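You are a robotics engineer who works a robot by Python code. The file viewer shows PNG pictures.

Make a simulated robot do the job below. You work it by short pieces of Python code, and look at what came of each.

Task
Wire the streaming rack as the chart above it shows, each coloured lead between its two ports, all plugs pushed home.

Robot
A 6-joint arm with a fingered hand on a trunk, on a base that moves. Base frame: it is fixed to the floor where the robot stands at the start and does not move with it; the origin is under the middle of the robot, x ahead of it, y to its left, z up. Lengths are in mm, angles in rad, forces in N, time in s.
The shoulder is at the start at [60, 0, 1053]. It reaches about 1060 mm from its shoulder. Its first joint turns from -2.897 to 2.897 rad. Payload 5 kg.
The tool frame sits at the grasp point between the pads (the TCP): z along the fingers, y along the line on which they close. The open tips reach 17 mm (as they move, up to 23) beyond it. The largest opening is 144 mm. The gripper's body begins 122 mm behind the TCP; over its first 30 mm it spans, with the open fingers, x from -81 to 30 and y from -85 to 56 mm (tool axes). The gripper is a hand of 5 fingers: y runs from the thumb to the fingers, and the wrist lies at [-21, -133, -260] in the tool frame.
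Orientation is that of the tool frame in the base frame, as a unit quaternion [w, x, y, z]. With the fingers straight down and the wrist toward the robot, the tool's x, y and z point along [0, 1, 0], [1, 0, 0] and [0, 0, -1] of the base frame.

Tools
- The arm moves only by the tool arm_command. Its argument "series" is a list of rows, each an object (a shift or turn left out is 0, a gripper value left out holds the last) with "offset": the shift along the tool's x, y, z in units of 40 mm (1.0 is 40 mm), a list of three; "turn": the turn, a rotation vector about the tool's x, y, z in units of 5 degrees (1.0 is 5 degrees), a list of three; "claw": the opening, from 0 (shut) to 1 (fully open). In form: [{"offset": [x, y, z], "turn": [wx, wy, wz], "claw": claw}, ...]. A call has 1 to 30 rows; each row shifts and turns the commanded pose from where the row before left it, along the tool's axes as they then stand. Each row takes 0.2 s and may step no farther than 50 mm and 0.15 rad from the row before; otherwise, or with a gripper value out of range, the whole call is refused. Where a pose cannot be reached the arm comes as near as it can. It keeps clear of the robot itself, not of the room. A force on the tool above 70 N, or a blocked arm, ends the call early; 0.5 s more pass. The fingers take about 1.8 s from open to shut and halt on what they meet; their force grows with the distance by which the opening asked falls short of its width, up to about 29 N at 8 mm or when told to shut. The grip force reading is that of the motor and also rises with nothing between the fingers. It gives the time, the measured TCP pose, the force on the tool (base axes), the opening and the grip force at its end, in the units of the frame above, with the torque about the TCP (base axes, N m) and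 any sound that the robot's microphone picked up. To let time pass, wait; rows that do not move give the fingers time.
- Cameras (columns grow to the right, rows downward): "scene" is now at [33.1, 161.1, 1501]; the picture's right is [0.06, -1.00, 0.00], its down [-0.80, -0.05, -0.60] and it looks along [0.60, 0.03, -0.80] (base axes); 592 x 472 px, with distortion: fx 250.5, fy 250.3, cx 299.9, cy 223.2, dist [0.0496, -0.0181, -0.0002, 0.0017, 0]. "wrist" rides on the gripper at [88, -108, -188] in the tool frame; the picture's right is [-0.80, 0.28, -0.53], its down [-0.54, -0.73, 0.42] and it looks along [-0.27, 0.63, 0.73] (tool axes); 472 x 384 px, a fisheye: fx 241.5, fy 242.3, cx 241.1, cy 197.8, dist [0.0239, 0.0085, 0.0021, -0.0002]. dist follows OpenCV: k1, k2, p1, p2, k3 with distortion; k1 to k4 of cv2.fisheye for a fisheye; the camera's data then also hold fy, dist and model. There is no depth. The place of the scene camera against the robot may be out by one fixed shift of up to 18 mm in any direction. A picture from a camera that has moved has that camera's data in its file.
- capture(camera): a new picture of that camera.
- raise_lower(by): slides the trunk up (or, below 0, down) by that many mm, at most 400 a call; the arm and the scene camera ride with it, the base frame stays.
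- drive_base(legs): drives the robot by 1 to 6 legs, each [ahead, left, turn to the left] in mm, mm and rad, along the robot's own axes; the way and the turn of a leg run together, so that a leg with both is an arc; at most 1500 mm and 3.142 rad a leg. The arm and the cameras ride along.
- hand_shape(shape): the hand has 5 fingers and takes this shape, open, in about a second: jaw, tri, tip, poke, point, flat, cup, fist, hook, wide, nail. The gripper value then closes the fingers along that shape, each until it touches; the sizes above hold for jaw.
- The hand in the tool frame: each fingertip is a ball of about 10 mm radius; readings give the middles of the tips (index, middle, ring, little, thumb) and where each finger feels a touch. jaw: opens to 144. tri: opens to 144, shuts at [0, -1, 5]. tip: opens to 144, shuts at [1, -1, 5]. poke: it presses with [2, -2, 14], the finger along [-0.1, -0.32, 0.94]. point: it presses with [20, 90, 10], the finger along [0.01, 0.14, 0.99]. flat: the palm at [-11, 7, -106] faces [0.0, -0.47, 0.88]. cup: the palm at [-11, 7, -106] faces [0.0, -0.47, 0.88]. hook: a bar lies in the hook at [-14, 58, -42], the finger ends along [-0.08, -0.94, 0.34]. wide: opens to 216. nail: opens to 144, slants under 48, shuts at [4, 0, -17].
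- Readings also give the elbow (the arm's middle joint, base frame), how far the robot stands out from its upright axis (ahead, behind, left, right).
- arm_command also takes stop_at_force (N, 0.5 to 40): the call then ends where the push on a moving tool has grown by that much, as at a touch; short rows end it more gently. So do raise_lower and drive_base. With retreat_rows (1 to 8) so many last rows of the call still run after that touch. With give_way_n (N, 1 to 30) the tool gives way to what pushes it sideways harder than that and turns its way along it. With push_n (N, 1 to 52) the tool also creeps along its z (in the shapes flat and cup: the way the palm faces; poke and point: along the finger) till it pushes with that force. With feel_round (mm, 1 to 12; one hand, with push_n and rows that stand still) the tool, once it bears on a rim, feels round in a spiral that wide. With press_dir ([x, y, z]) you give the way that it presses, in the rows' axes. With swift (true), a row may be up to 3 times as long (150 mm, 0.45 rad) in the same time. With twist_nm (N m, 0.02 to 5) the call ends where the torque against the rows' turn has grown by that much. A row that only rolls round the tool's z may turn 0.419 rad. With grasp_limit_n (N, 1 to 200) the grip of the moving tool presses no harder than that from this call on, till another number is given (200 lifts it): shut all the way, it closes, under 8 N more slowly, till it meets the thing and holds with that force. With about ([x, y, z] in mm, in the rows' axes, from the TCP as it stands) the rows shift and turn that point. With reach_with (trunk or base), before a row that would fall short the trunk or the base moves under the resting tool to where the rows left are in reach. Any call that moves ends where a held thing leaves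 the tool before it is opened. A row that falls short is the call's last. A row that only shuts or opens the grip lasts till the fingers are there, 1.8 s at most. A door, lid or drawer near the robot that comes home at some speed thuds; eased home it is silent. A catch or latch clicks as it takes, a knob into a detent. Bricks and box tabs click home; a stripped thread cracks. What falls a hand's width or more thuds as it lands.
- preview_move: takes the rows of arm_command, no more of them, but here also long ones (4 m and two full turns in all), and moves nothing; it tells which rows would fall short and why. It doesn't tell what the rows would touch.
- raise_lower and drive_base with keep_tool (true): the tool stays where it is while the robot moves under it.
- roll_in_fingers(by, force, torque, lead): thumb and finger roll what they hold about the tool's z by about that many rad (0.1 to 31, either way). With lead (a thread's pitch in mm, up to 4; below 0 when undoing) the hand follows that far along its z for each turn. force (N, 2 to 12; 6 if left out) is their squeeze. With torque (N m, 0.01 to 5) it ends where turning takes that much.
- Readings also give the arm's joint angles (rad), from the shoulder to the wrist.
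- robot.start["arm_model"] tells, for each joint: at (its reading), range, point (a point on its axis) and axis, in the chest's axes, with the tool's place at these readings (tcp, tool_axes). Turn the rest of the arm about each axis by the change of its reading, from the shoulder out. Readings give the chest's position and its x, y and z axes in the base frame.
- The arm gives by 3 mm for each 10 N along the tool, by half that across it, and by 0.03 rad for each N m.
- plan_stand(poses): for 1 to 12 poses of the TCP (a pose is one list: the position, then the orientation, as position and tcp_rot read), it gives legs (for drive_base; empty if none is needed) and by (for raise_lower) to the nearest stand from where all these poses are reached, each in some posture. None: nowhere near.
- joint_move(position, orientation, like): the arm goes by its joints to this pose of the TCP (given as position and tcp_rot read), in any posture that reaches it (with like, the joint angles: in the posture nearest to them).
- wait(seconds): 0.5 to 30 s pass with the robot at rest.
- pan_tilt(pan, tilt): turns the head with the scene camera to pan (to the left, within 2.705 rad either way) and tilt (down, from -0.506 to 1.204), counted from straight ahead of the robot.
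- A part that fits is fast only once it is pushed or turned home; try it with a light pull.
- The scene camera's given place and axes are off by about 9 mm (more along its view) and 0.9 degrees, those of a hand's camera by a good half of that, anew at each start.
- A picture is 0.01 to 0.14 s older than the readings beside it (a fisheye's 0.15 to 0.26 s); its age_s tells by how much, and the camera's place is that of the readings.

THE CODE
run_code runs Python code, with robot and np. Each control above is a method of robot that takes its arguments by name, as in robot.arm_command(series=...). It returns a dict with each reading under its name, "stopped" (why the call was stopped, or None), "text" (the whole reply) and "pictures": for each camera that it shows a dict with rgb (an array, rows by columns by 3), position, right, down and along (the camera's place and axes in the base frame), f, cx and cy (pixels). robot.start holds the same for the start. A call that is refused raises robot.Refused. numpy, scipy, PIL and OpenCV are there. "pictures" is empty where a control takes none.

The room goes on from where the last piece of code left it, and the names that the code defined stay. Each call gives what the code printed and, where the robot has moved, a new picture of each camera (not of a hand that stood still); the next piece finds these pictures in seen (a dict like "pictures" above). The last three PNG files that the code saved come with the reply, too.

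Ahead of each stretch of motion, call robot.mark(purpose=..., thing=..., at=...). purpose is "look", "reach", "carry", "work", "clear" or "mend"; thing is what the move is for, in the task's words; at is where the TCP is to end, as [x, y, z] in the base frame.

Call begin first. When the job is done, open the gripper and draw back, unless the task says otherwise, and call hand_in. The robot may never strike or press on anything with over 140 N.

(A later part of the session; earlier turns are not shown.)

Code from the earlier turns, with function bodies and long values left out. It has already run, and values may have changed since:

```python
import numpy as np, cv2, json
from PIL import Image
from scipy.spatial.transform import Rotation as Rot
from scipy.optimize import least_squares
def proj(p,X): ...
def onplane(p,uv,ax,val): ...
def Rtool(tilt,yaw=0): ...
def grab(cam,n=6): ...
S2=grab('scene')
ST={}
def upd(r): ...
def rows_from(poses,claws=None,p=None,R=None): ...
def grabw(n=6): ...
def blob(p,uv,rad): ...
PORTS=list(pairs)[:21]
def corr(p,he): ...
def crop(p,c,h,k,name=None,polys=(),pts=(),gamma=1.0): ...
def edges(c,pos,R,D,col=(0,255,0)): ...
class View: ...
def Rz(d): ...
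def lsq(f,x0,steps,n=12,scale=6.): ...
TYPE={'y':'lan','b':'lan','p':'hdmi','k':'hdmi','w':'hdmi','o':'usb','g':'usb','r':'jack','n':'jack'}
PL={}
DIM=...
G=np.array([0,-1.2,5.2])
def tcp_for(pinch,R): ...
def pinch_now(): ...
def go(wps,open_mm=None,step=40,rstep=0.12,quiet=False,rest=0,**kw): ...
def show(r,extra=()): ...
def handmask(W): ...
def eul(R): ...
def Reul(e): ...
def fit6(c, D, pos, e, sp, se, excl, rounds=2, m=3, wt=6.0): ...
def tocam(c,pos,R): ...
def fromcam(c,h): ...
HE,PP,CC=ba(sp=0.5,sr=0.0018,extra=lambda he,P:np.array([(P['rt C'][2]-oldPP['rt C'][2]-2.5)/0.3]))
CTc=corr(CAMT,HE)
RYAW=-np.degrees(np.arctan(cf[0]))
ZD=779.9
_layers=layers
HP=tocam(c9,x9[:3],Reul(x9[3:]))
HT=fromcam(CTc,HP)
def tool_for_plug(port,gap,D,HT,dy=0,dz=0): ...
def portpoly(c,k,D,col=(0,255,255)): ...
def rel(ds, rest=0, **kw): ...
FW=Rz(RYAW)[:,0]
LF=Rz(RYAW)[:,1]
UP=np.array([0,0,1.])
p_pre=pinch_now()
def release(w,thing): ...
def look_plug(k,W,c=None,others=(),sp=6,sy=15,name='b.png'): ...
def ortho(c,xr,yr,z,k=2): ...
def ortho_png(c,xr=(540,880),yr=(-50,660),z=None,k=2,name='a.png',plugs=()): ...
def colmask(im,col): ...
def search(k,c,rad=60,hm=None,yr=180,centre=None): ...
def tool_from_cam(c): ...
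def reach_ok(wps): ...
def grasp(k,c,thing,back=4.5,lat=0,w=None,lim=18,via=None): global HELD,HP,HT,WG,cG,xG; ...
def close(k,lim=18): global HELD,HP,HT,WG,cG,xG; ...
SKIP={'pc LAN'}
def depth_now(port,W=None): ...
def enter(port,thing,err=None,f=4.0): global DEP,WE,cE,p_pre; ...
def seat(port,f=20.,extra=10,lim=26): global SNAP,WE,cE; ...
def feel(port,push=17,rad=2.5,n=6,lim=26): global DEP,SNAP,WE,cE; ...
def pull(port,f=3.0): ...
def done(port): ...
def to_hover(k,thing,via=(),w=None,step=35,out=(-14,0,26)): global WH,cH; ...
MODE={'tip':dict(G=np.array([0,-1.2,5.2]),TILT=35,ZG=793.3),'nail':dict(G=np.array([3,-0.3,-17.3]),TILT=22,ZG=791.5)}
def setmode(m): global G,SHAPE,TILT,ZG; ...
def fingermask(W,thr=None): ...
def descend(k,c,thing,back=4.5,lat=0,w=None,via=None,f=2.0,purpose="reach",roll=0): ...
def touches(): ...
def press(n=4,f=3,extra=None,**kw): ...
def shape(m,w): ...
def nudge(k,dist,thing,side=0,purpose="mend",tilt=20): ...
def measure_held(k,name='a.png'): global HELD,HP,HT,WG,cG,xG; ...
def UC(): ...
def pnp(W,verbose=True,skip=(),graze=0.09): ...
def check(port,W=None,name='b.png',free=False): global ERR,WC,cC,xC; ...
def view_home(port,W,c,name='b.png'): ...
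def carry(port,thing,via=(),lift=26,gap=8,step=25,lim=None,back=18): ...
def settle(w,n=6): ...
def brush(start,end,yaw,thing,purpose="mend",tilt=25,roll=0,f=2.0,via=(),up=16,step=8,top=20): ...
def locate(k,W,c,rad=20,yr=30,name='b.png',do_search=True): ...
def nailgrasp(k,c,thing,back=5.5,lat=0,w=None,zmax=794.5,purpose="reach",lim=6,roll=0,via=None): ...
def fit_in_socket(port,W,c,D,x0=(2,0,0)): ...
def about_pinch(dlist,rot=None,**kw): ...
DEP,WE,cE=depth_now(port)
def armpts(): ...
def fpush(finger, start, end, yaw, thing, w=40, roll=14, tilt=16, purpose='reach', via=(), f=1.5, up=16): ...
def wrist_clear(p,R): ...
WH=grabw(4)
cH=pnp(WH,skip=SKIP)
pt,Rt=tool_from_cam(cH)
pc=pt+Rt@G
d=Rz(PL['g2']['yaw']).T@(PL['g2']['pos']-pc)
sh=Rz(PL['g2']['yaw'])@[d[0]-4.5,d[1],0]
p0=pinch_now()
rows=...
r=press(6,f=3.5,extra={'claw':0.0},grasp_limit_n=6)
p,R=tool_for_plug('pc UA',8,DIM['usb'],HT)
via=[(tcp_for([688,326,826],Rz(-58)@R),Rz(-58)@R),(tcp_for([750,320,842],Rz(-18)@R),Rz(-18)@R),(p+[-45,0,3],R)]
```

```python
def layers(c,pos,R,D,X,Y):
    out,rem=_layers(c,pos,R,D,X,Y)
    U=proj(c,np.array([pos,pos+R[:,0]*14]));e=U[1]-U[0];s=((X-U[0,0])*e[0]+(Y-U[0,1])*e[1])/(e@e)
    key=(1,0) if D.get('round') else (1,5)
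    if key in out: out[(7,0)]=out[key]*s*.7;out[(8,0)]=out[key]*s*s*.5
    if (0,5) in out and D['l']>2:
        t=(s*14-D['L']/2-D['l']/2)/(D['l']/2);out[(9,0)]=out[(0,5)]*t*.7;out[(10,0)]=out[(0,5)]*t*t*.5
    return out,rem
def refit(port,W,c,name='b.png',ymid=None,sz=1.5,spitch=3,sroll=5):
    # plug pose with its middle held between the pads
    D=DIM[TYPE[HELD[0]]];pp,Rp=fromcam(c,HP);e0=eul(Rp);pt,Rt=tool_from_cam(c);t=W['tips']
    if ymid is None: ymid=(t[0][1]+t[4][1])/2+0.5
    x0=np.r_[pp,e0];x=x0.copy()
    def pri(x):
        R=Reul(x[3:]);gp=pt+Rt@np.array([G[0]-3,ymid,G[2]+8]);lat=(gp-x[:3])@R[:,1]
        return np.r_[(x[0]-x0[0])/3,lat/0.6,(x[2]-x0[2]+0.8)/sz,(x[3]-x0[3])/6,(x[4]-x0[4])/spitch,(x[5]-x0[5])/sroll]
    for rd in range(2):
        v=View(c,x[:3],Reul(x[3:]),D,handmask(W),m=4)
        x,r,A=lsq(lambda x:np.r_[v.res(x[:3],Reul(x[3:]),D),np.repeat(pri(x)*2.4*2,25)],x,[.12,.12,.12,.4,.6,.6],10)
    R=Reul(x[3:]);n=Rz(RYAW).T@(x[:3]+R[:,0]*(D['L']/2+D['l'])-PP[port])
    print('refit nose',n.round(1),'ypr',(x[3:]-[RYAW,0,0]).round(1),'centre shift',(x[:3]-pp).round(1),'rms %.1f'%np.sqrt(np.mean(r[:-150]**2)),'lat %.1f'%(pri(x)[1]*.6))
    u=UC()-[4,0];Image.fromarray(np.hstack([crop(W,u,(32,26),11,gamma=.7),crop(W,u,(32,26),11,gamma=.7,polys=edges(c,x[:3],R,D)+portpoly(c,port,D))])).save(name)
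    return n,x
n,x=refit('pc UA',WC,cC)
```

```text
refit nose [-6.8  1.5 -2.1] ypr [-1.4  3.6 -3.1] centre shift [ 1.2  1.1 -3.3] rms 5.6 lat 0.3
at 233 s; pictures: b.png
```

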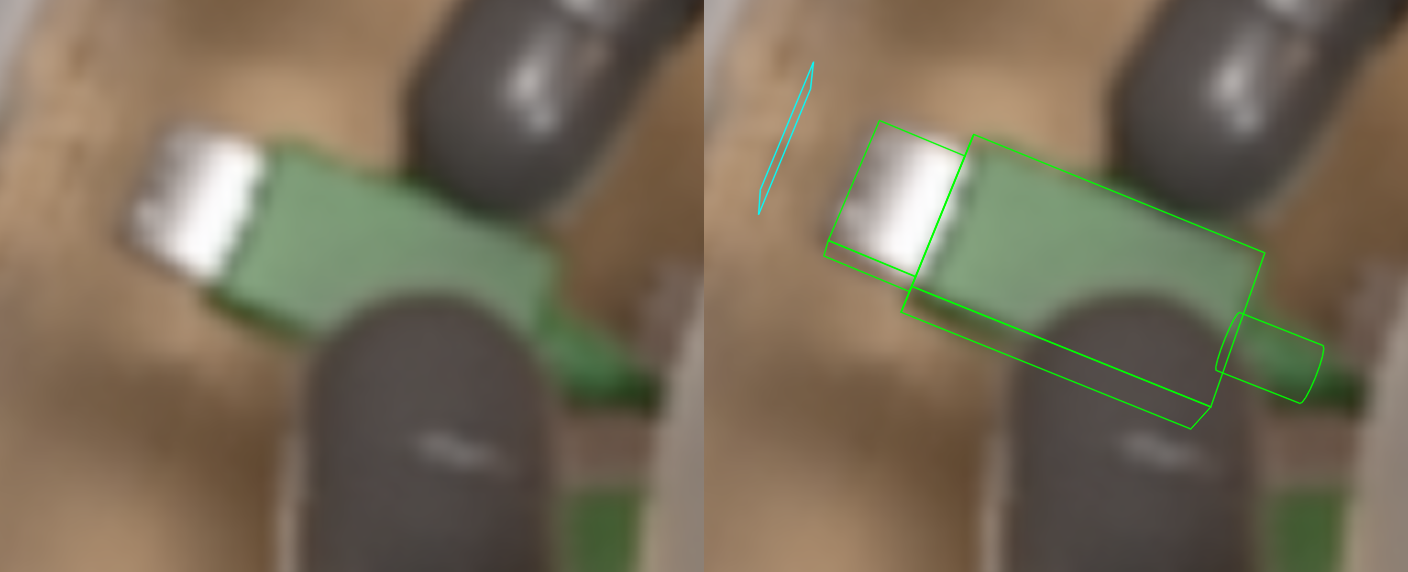

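```python
def aim_enter(port,thing,n,x,kp=0.5,kr=0.6,ky=0.7,f=3.0):
    global HP,HT,p_pre,DEP,WE,cE
    D=DIM[TYPE[HELD[0]]];HP=tocam(cC,x[:3],Reul(x[3:]));HT=fromcam(CTc,HP)
    nose_t=HT[0]+HT[1][:,0]*(D['L']/2+D['l']);e=x[3:]-[RYAW,0,0]
    if D.get('round'): e[2]=0
    dR=Rz(RYAW)@Reul([-ky*e[0],-kp*e[1],-kr*e[2]])@Rz(RYAW).T
    R=dR@ST['R'];N0=ST['p']+ST['R']@nose_t;N1=N0-LF*n[1]-UP*n[2]+FW*1.5
    robot.mark(purpose="work", thing=thing, at=(ST['p']+FW*(D['l']-n[0])).round().tolist())
    p_pre=pinch_now();k=int(np.ceil((-n[0]+4.5)/2))
    poses=[(N1+FW*2*i-R@nose_t,R) for i in range(k+1)]
    r=upd(robot.arm_command(series=rows_from(poses),stop_at_force=f));show(r)
    DEP,WE,cE=depth_now(port);print('nose',DEP.round(1),'by readings %.1f'%(n[0]+(ST['p']+ST['R']@nose_t-N0)@FW))
    view_home(port,WE,cE,'a.png');return DEP[0]
def feel(port,push=15,rad=3,n=6,lim=20,about=True):
    global SNAP,WE,cE,DEP
    D=DIM[TYPE[HELD[0]]];kw={'about':(HT[0]+HT[1][:,0]*(D['L']/2+D['l']/2)).tolist()} if about else {}
    r=upd(robot.arm_command(series=[{}]*n,push_n=push,feel_round=rad,press_dir=(ST['R'].T@FW).tolist(),grasp_limit_n=lim,**kw));show(r)
    SNAP=any(l.startswith('heard') and ('snap' in l or 'click' in l) for l in r['text'].split('\n'))
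    DEP,WE,cE=depth_now(port);print('nose',DEP.round(1),'snap',SNAP);view_home(port,WE,cE);return SNAP
aim_enter('pc UA',"green plug into MINI PC USB A",n,x)
feel('pc UA')
```

```text
t 234.5 pinch [840.  318.5 846.2] tilt 20.4 yaw 0.8 roll -7.7 F [-1.1, -0.6, 0.6] open 9.0 gf 10.1 tips [4.0, 15.1, -16.3] [3.0, -16.1, -18.0] stop stopped in row 5: the force on the tool changed by as much as was asked; the commanded pose now lies on the row's line, as far along as the tool got
    touch: [[-0.9, 6.7, -8.1], -, -, -, [-2.3, -8.0, -7.5]]
    stopped in row 5: the force on the tool changed by as much as was asked; the commanded pose now lies on the row's line, as far along as the tool got
nose [-1.7 -3.1  1.5] by readings -0.8
t 243.4 pinch [857.8 320.6 847.8] tilt 18.7 yaw -2.3 roll -4.9 F [-2.8, 1.1, 0.7] open 7.3 gf 19.8 tips [5.2, 14.4, -15.5] [3.3, -15.9, -17.1] stop stopped in row 6: it sank and bears again, or is held from two sides; the commanded pose is now the measured one
    mean force: [-8.31, 0.13, 0.73]
    touch: [[-0.8, 7.9, -6.6], -, -, -, [0.3, -8.4, -7.2]]
    the tool went since the first touch: [16.9, 0.6, 1.5]
    stopped in row 6: it sank and bears again, or is held from two sides; the commanded pose is now the measured one
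nose [17.6 -2.5  1.1] snap False
at 243 s; pictures: scene, wrist, a.png, b.png
```

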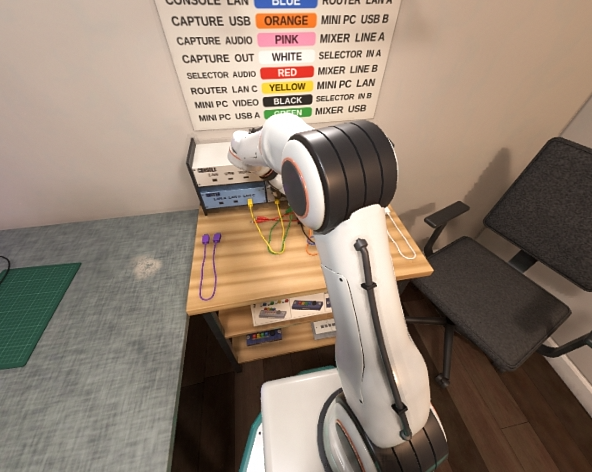

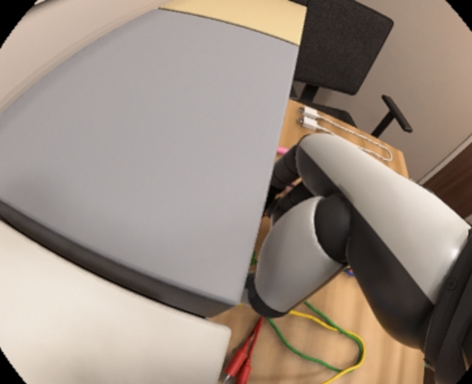

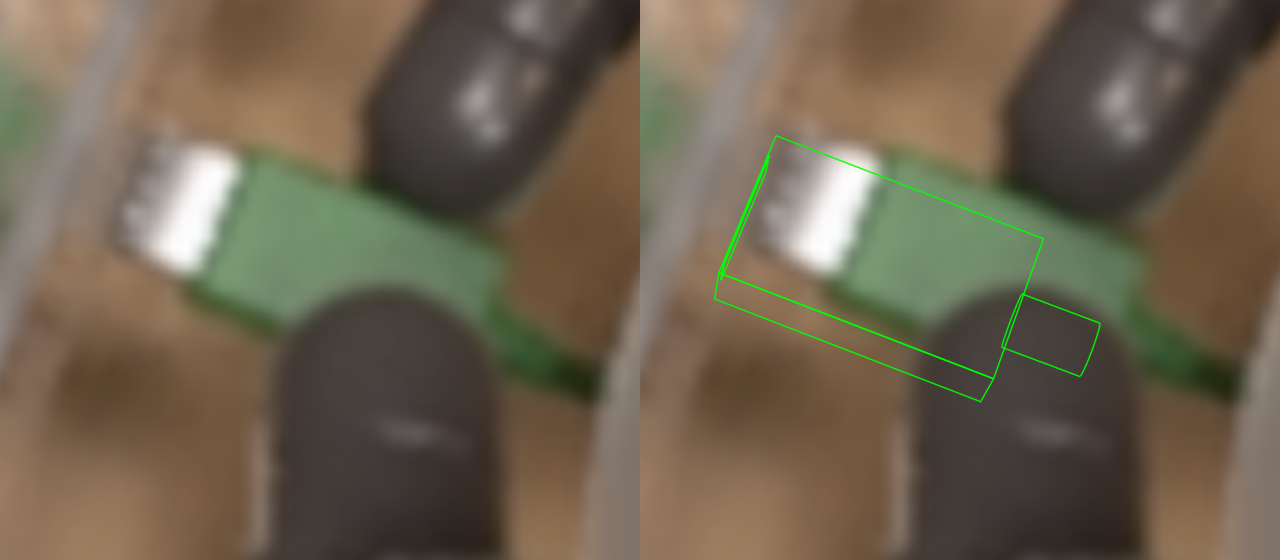

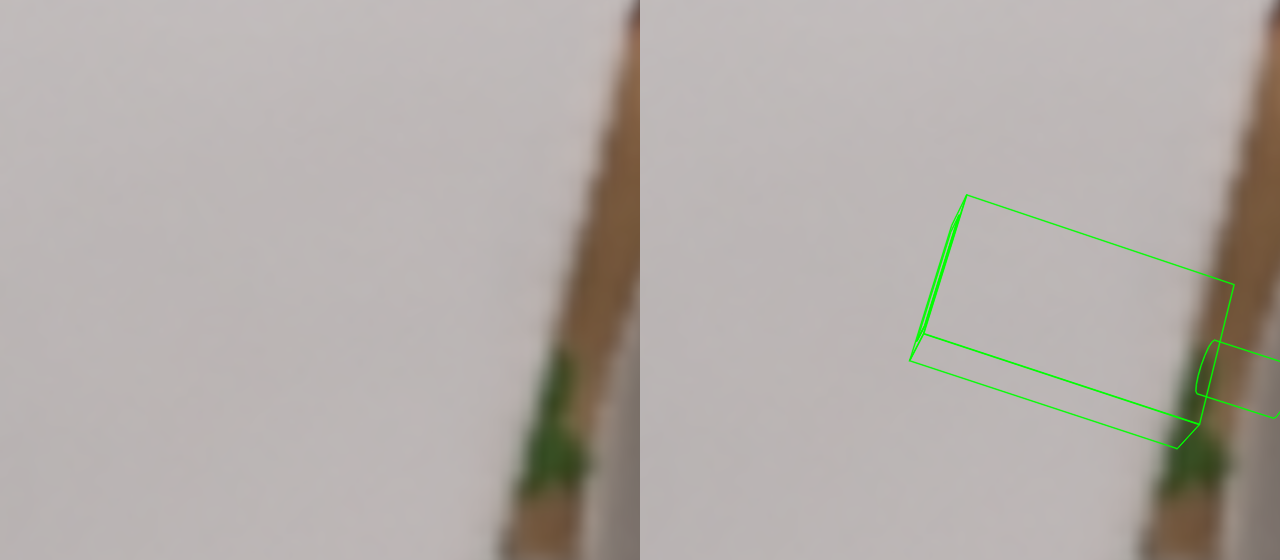

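```python
robot.mark(purpose="mend", thing="green plug, drawn back from the panel", at=(ST['p']-FW*30).round().tolist())
r=rel([-FW*2.5]*4+[-FW*5]*4,rest=3,stop_at_force=9)
W=grabw(4);c=pnp(W,skip=SKIP);crop(W,UC()-[6,-4],(45,40),10,'a.png',gamma=.7);
```

```text
t 245.8 pinch [828.6 318.8 846.9] tilt 18.7 yaw -2.3 roll -4.9 F [0.0, -1.1, 0.2] open 7.1 gf 9.0 tips [3.5, 14.0, -15.0] [5.1, -16.0, -17.2] stop None
    mean force: [0.06, -0.22, -0.33]
    touch: [[-0.1, 7.9, -6.5], -, -, -, [-0.6, -8.5, -5.7]]
pnp n 3 shift px [-1.61  2.01] d [ 0.8 -0.7 -0.4] [3.7 1.  0.2] rms 0.46
at 246 s; pictures: scene, wrist, a.png
```

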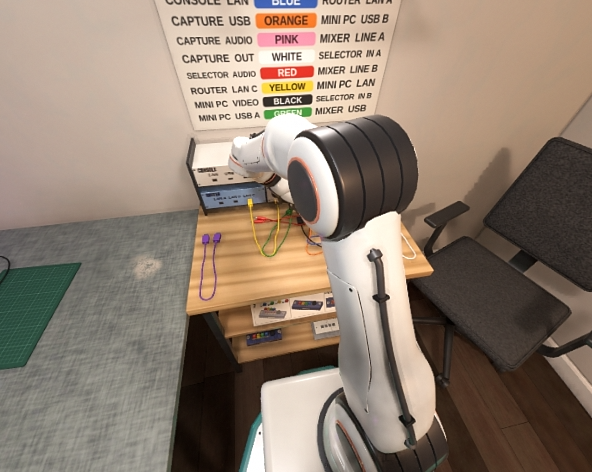

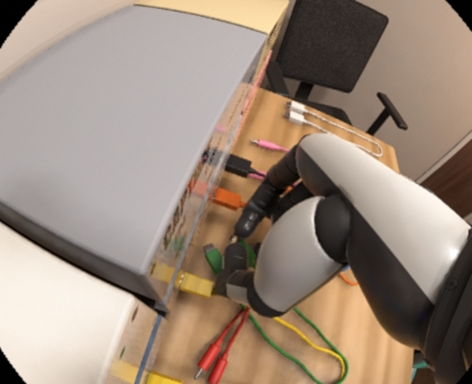

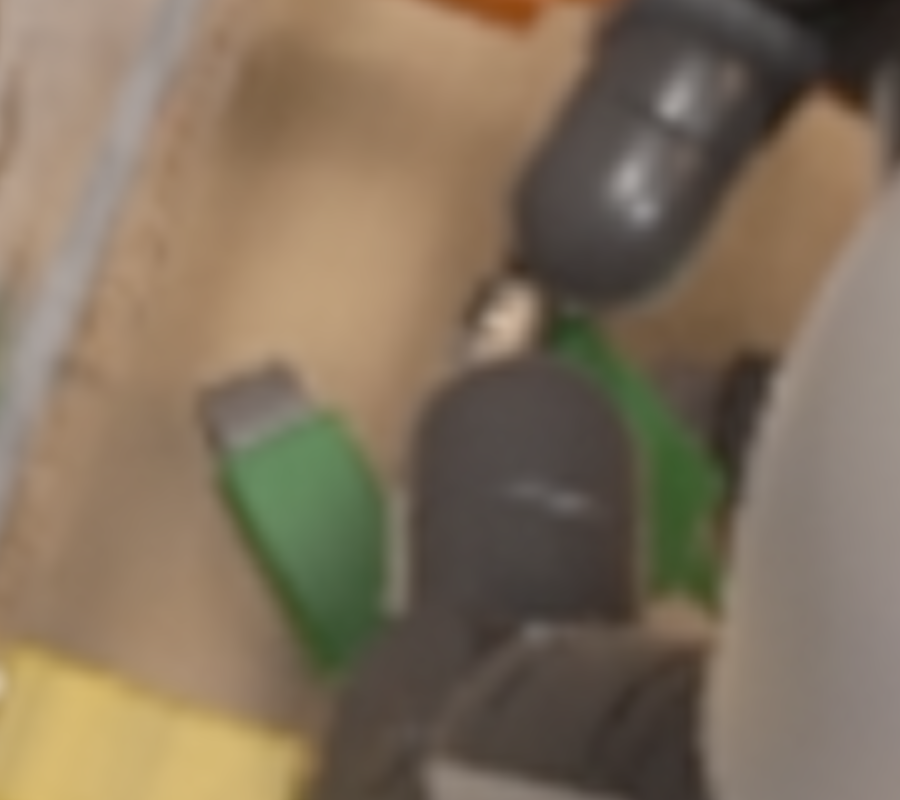

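```python
R=Rz(4)@ST['R'];e=np.array([715,335,850.])
robot.mark(purpose="mend", thing="green plug, to be set down and gripped anew", at=tcp_for(e,R).round().tolist())
go([(tcp_for(e,R),R)],step=15,rest=3)
W=grabw(4);c=pnp(W,skip=SKIP);S=grab('scene',4)
ortho_png(c,(560,880),(100,560),k=3);crop(W,(230,280),(130,100),5,'b.png',gamma=.8);
```

```text
t 248.3 pinch [715.1 334.6 849.8] tilt 18.8 yaw 1.3 roll -5.2 F [-0.3, -0.5, -0.5] open 7.1 gf 9.9 tips [4.5, 14.0, -16.5] [2.9, -14.7, -16.9] stop None
    mean force: [-0.19, -0.2, 0.13]
    touch: [[-1.7, 6.6, -7.5], -, -, -, [-2.0, -9.1, -7.7]]
pnp n 12 shift px [2.25 0.85] d [-1.5 -1.2 -0.3] [ 0.3 -2.9 -2.5] rms 0.06
at 249 s; pictures: scene, wrist, a.png, b.png
```

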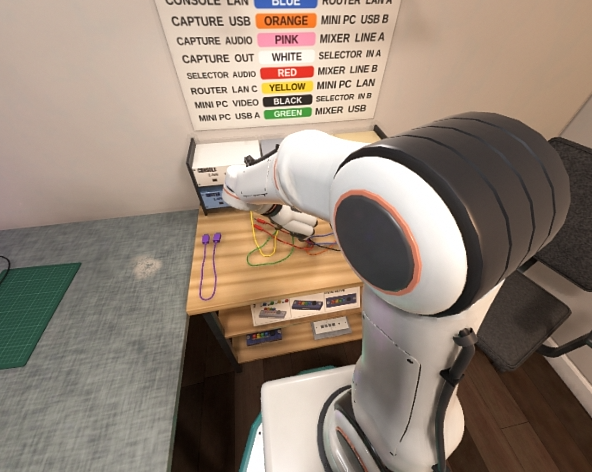

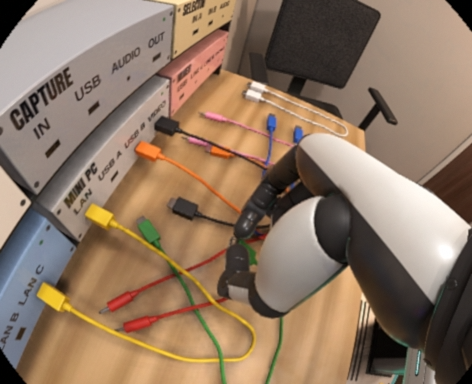

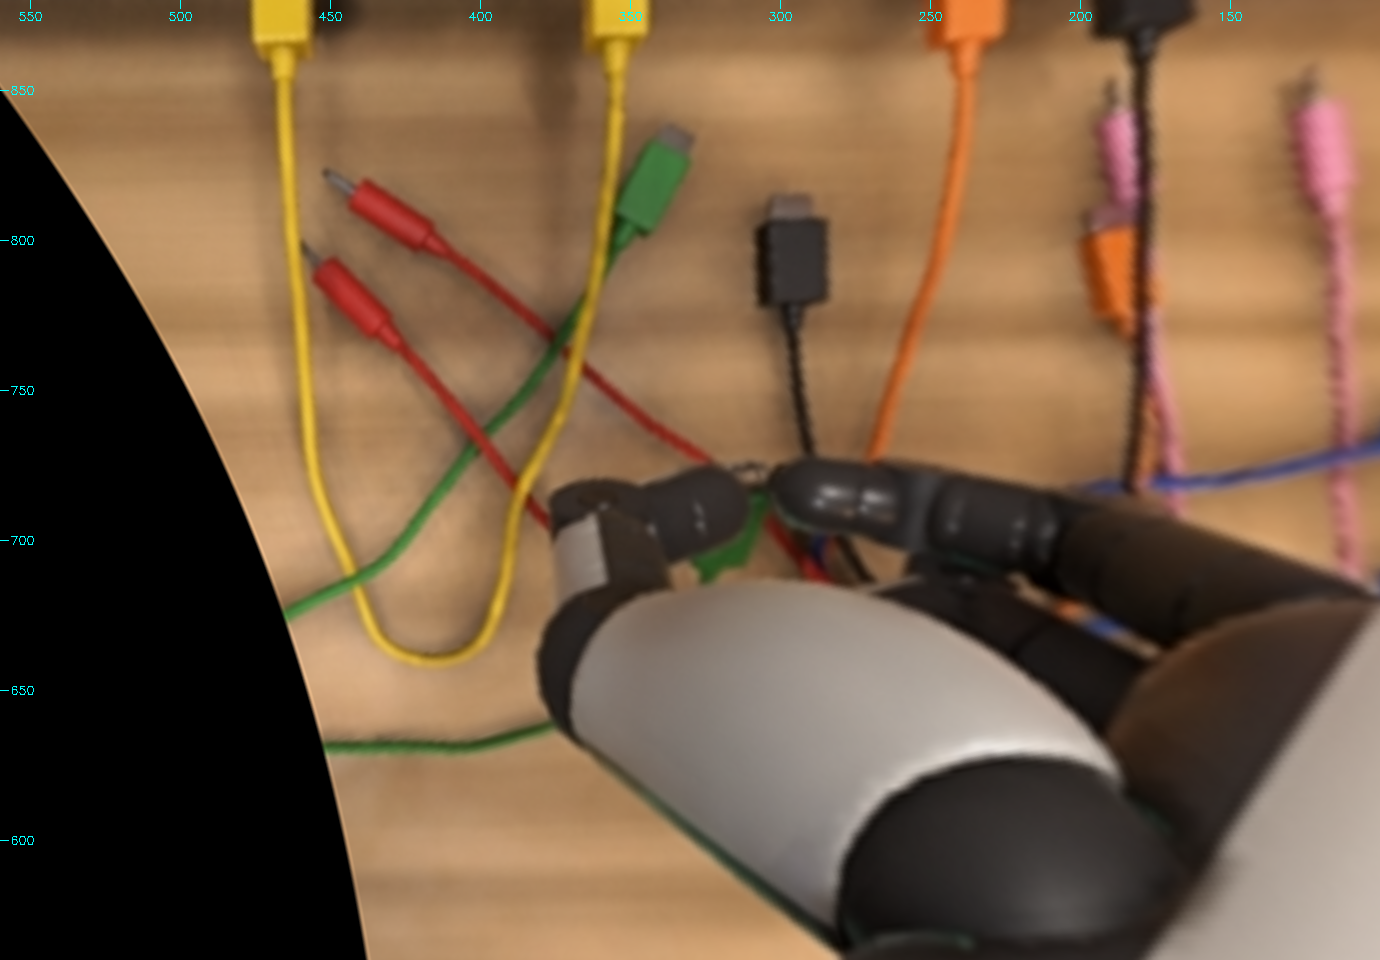

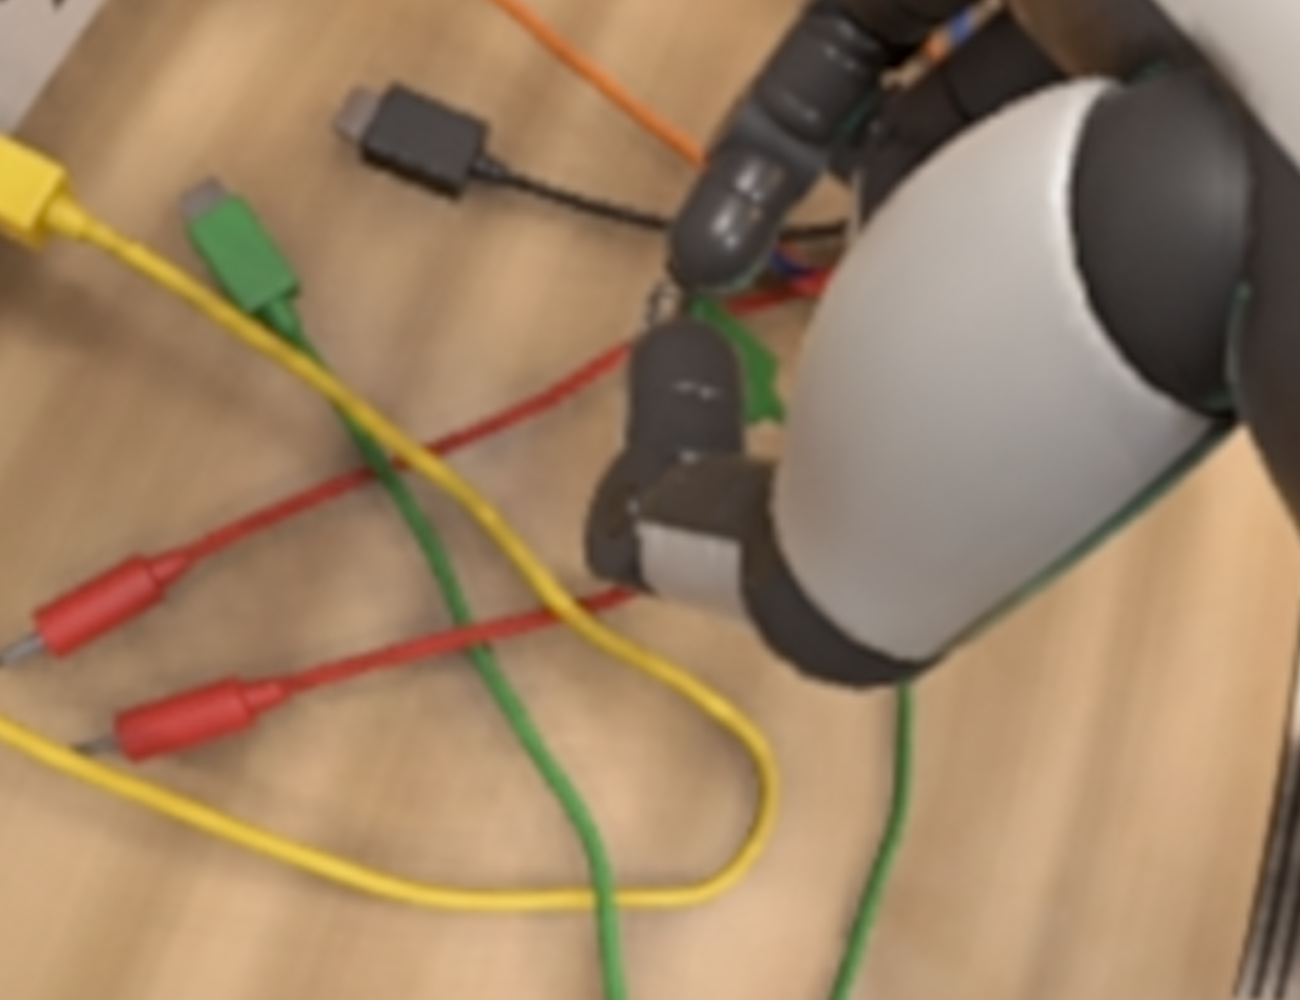

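```python
# calibrate the scene camera against known sockets (earlier still picture)
obs=[]
for k in PORTS:
    u0=proj(S2,PP[k]);obs.append((k,u0))
man2={'con LAN':(259,321),'con VID':(384,310),'cap IN':(497,299),'cap OUT':(670,282),'sel A':(775,271),'sel B':(830,266),'rt A':(285,412),'rt C':(400,400),'pc LAN':(504,388),'pc VID':(663,371),'mx USB':(735,363)}
X=[];U=[]
for k,(a,b) in man2.items():
    X.append(PP[k]);U.append(blob(S2,[150+a/4-.5,100+b/4-.5],3))
for P_,(a,b) in [((752.0,607.4,785),(222,555)),((752.8,570.8,785),(270,549)),((790.7,16.3,785),(905,447)),((682.5,80.7,786),(882,545)),((678.1,356.7,784),(548,590))]:
    X.append(np.array(P_));U.append(np.array([150+a/4-.5,100+b/4-.5]))
X=np.array(X);U=np.array(U);s=least_squares(lambda x:np.r_[((proj(corr(S2,x),X)-U)/.3).ravel(),x[:3]/15,x[3:]/.02],np.zeros(6),x_scale=[1,1,1,.002,.002,.002],loss='soft_l1');HS=s.x;print(HS.round(3),np.std(s.fun[:-6])*.3)
for k,p_,y_ in [('g1',(818,342),-27),('k2',(793,296),0),('r1',(808,430),53),('r2',(782,443),42)]:
    PL[k].update(pos=np.r_[p_,ZD+5],yaw=y_)
look_plug('g1',W,c,others=('k2','r1','r2'),name='b.png')
ortho_png(corr(S,HS),(530,880),(50,660),k=2.2,plugs=list(PL));
```

```text
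[ 3.372 13.324  6.677  0.001  0.012 -0.015] 0.1976726319995169
g1 [817.5 343.3 783.9 -26.6] moved [-0.5  1.3 -1.   0.4] rms 6.4
k2 [792.4 296.4 785.    1.7] moved [-0.6  0.4  0.1  1.7] rms 4.7
r1 [808.  429.4 785.2  57.1] moved [-0.  -0.6  0.3  4.1] rms 4.4
r2 [780.4 442.3 785.2  43.5] moved [-1.6 -0.7  0.3  1.5] rms 5.6
at 249 s; pictures: b.png, a.png
```

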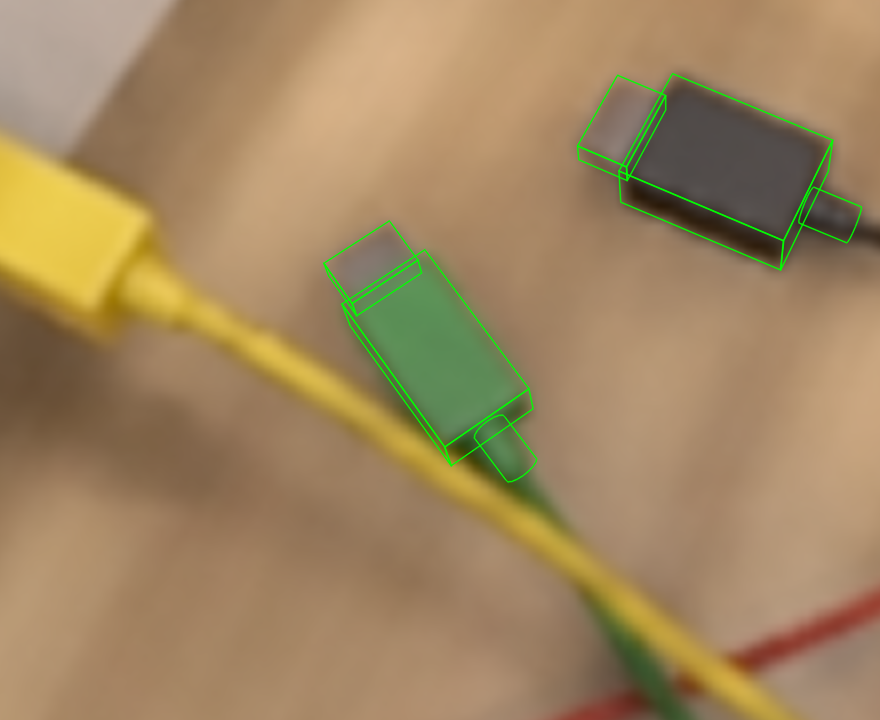

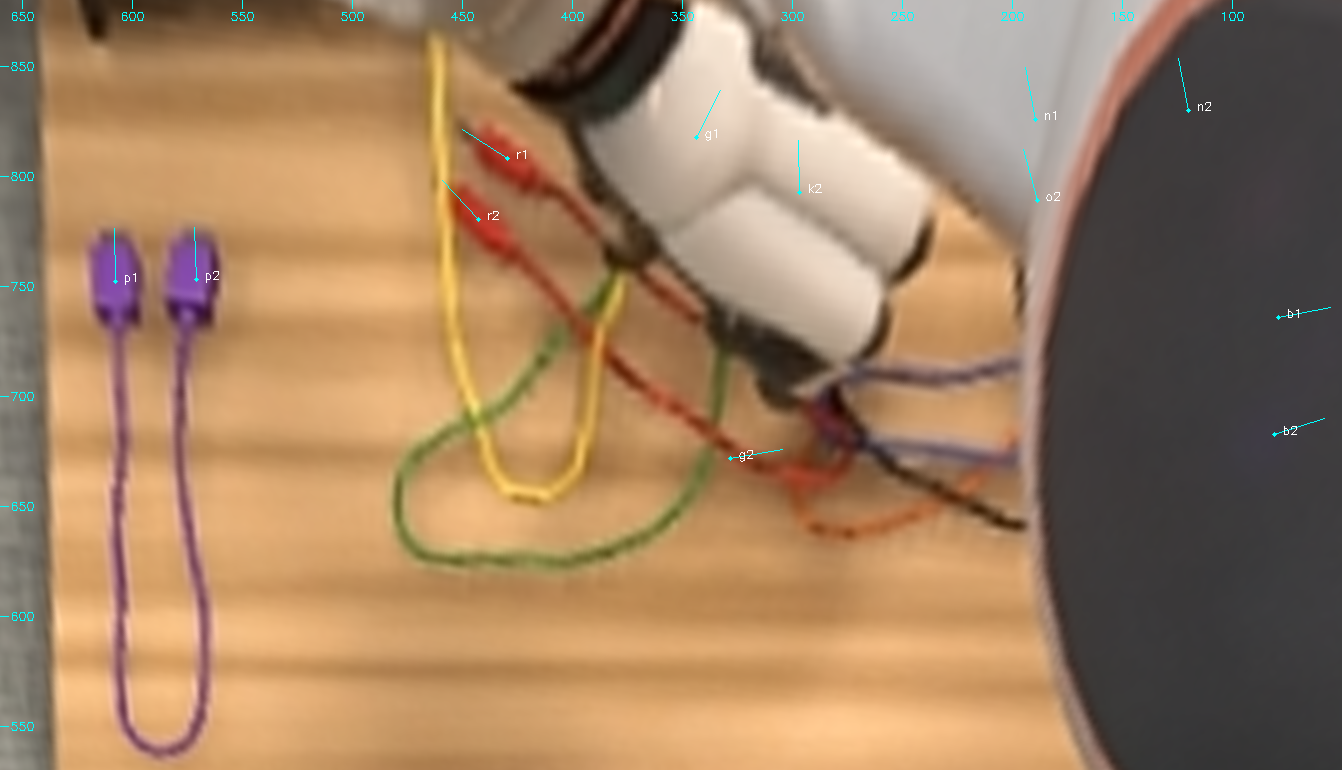

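```python
def setdown(xy,R,thing,purpose="mend",via=(),w=24,z=793):
    e=np.r_[xy,z];robot.mark(purpose=purpose, thing=thing, at=tcp_for(e,R).round().tolist())
    wps=list(via)+[(tcp_for(e+[0,0,17],R),R)]
    if not reach_ok(wps+[(tcp_for(e,R),R)]): raise Exception('reach')
    go(wps,step=18,quiet=True,rest=1)
    r=go([(tcp_for(e-[0,0,2],R),R)],step=4,stop_at_force=1.5)
    r=upd(robot.arm_command(series=[{'claw':w/144}]))
setdown((606,300),Rtool(19,-25),"green plug, laid down for a new grip",via=[(tcp_for([650,315,835],Rtool(19,-15)),Rtool(19,-15))])
MODE['nail']['TILT']=26;setmode('nail')
PL['g2'].update(pos=np.array([601,309,ZD+4.]),yaw=-65)
to_hover('g2',"green lead's plug",out=(0,0,14),w=22,step=20)
locate('g2',WH,cH,rad=30,yr=50)
```

```text
ik err 0.0 margins [2.38 1.6  0.34 1.73 1.38 0.42] end [-0.48  0.19  0.    2.22 -1.07  1.44  2.58]
t 253.1 pinch [605.1 299.8 800.1] tilt 19.2 yaw -24.8 roll 0.3 F [0.7, 0.5, -0.4] open 8.4 gf 9.2 tips [3.6, 12.9, -15.8] [2.1, -15.4, -17.6] stop stopped in row 5: the force on the tool changed by as much as was asked; the commanded pose now lies on the row's line, as far along as the tool got
    touch: [[-2.1, 6.5, -7.8], -, -, -, [-2.8, -9.3, -6.1]]
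    stopped in row 5: the force on the tool changed by as much as was asked; the commanded pose now lies on the row's line, as far along as the tool got
ik err 0.0 margins [2.37 1.63 0.37 1.79 0.98 0.14] end [-0.47  0.39  0.    1.91 -0.94  1.88  2.86]
t 257.5 pinch [589.9 331.5 817.3] tilt 25.9 yaw -65.1 roll -0.2 F [0.0, 0.3, -0.4] open 22.8 gf 0.1 tips [2.9, 22.1, -16.1] [3.7, -22.3, -17.9] stop None
    mean force: [-0.12, 0.23, 0.02]
pnp: too few
search g2 score 0.84 [593. 302. -51.]
g2 [593.  302.6 783.9 -46.6] moved [ 0.   0.6  0.  -2.6] rms 5.3
at 258 s; pictures: scene, wrist, b.png
```

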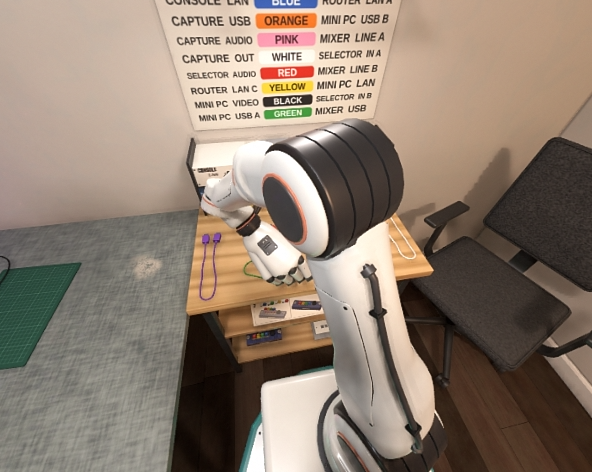

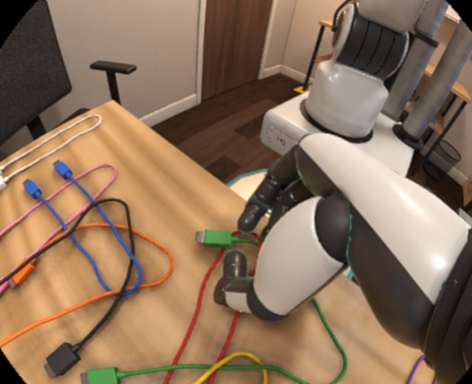

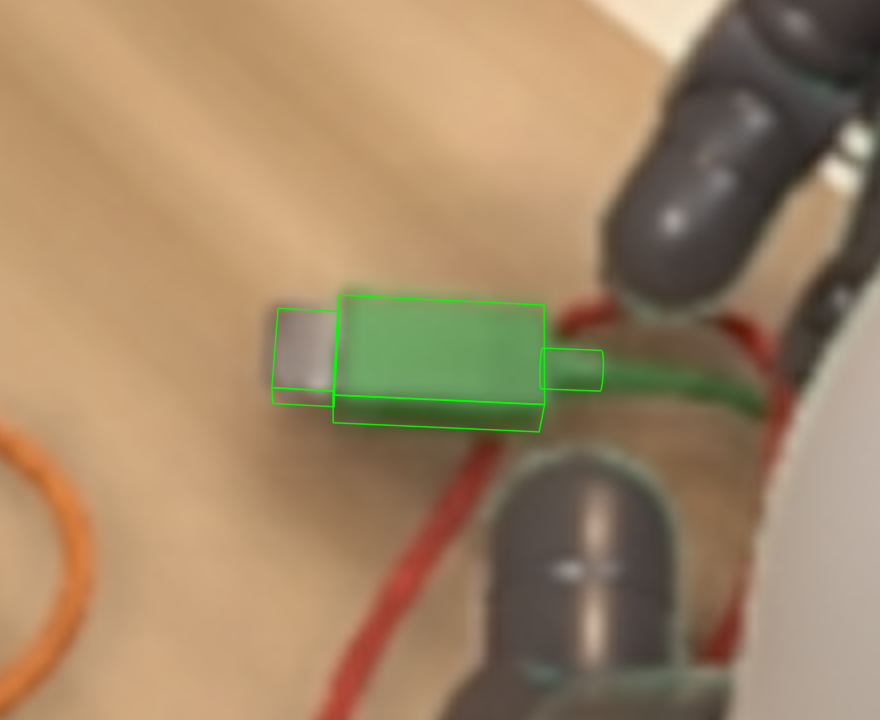

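```python
D=DIM['usb']
for z0,p0 in ((4,0),(8,0),(10,10)):
    c=cH;u=proj(c,PL['g2']['pos']);pos=onplane(c,u,2,ZD+z0)
    x,e,_=fit6(c,D,pos,[-46.6,p0,0],[3,3,.3],[10,25,10],handmask(WH),m=4);print(x.round(1),round(e,2))
crop(WH,(225,250),(50,45),9,'a.png',gamma=.8,polys=edges(c,x[:3],Reul(x[3:]),D));
```

```text
[592.2 302.4 784.1 -40.9  10.4  -8.4] 4.95
[594.1 303.7 788.1 -41.7   9.3  -6.6] 5.01
[595.1 304.3 790.1 -41.2  10.3  -5.9] 5.04
at 258 s; pictures: a.png
```

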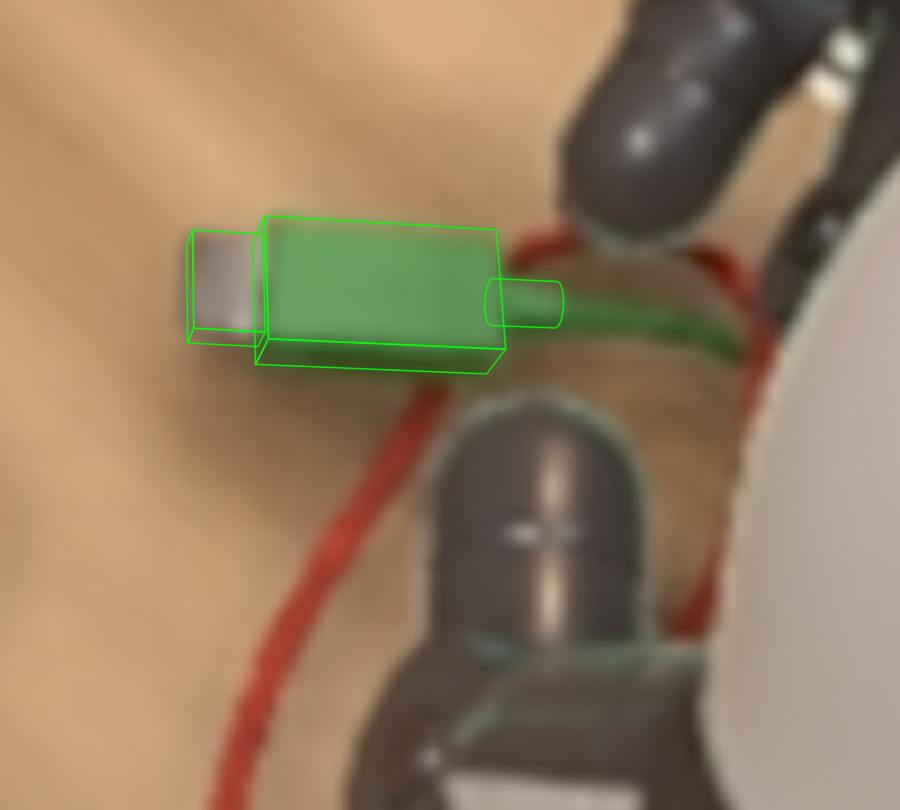

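```python
import inspect, types
names=[k for k,v in globals().items() if isinstance(v,types.FunctionType)]
S=grab('scene',6);cS=corr(S,HS)
ortho_png(cS,name='a.png',plugs=[k for k in PL])
W=grabw(4)
Image.fromarray(cv2.resize(W['rgb'],None,fx=2.2,fy=2.2,interpolation=cv2.INTER_CUBIC)).save('b.png')
Image.fromarray(cv2.resize(S['rgb'],None,fx=2,fy=2,interpolation=cv2.INTER_CUBIC)).save('c.png')
show(ST['r'])
```

```text
t 257.5 pinch [589.9 331.5 817.3] tilt 25.9 yaw -65.1 roll -0.2 F [0.0, 0.3, -0.4] open 22.8 gf 0.1 tips [2.9, 22.1, -16.1] [3.7, -22.3, -17.9] stop None
    mean force: [-0.12, 0.23, 0.02]
at 258 s; pictures: a.png, b.png, c.png
```

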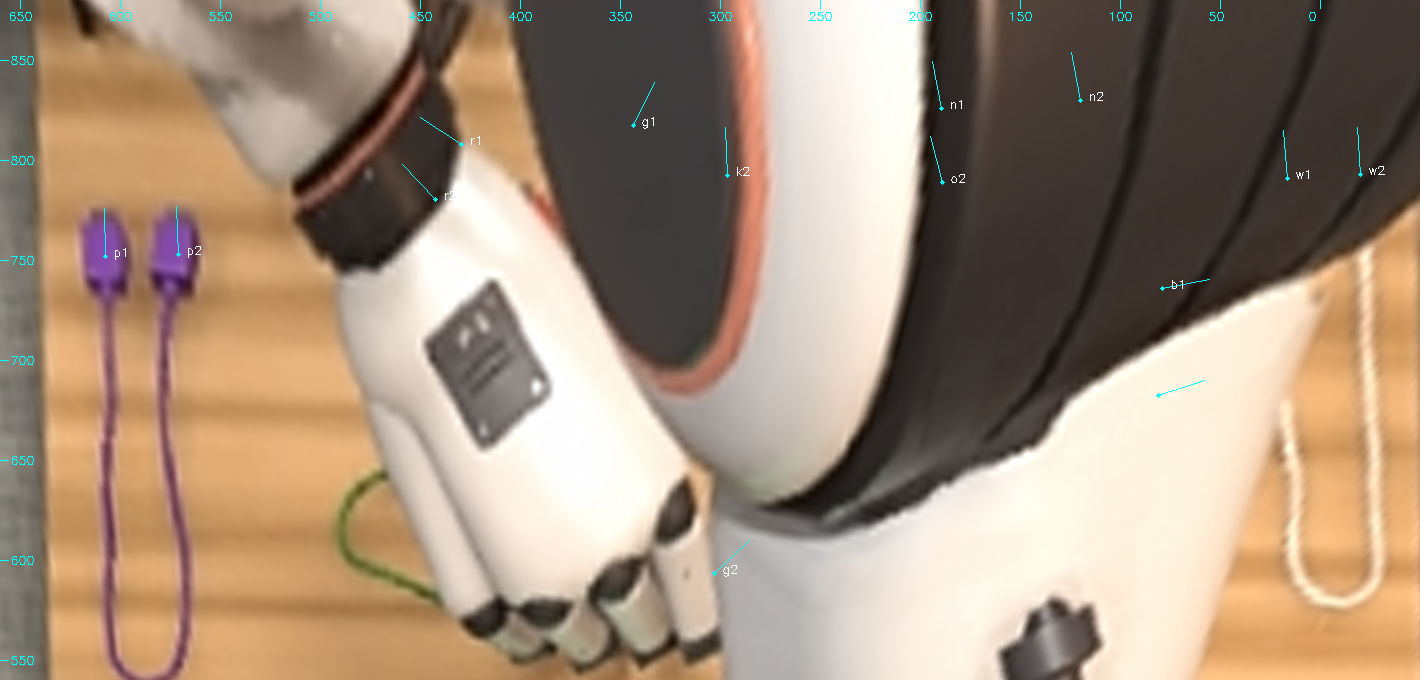

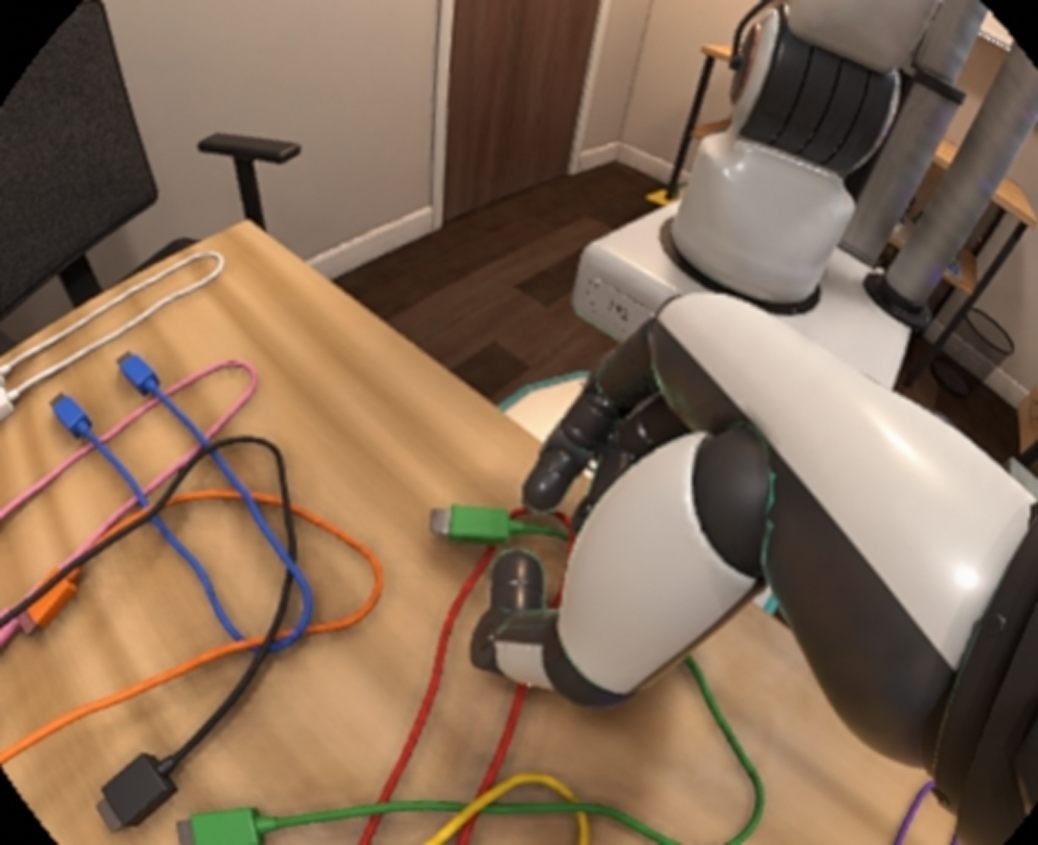

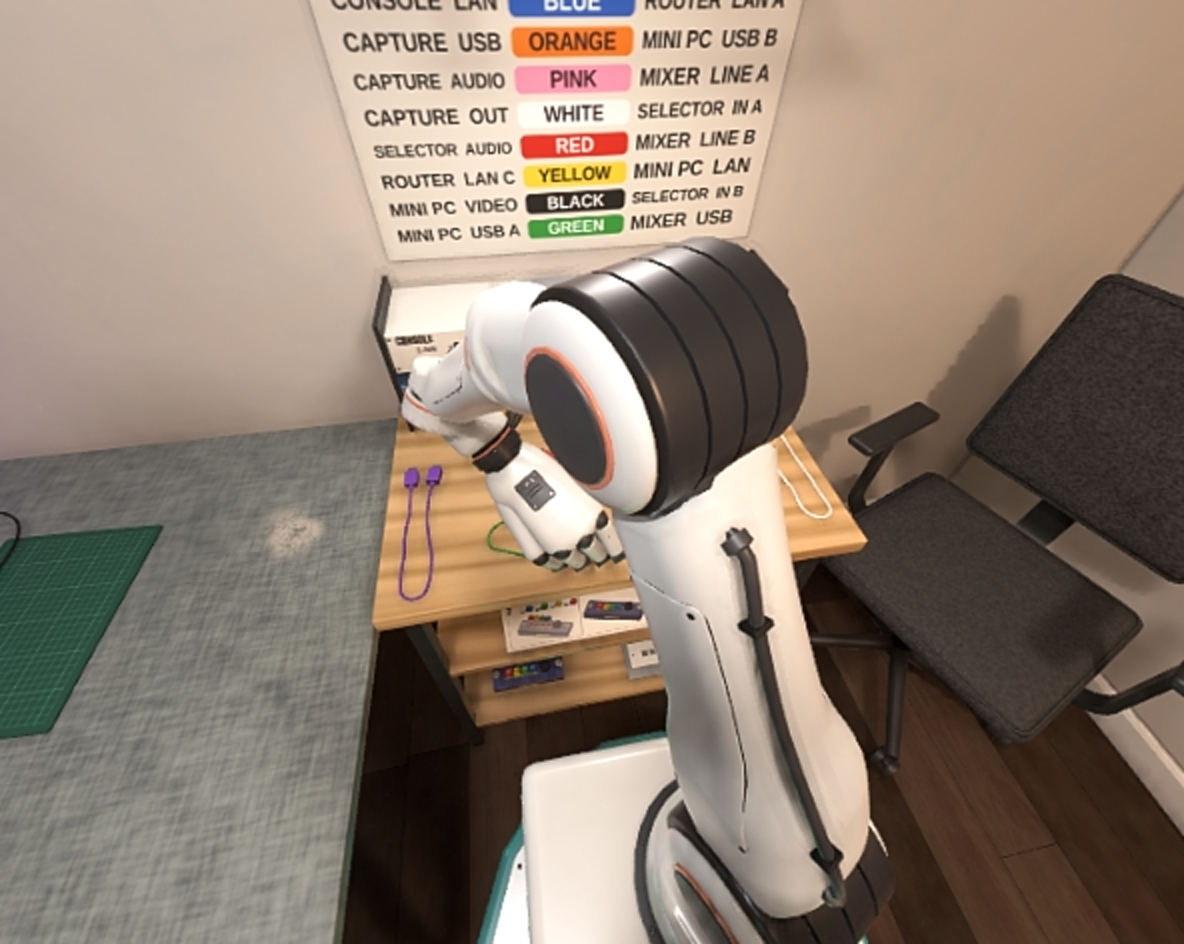

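```python
cH=pnp(W,skip=SKIP);WH=W
ortho_png(cH,xr=(530,850),yr=(0,560),name='a.png',plugs=[k for k in PL])
D=DIM['usb']
x,e,_=fit6(cH,D,PL['g2']['pos']+[0,0,2],[-44,8,-5],[4,4,1.5],[8,8,8],handmask(W));print(x.round(1),e)
u=proj(cH,x[:3]).round()
Image.fromarray(np.vstack([crop(W,u+[15,0],(55,28),9,gamma=.8),crop(W,u+[15,0],(55,28),9,gamma=.8,polys=edges(cH,x[:3],Reul(x[3:]),D))])).save('b.png')
```

```text
pnp: too few
[594.6 304.1 789.3 -41.4   9.8  -6.6] 5.231909444390846
at 258 s; pictures: a.png, b.png
```

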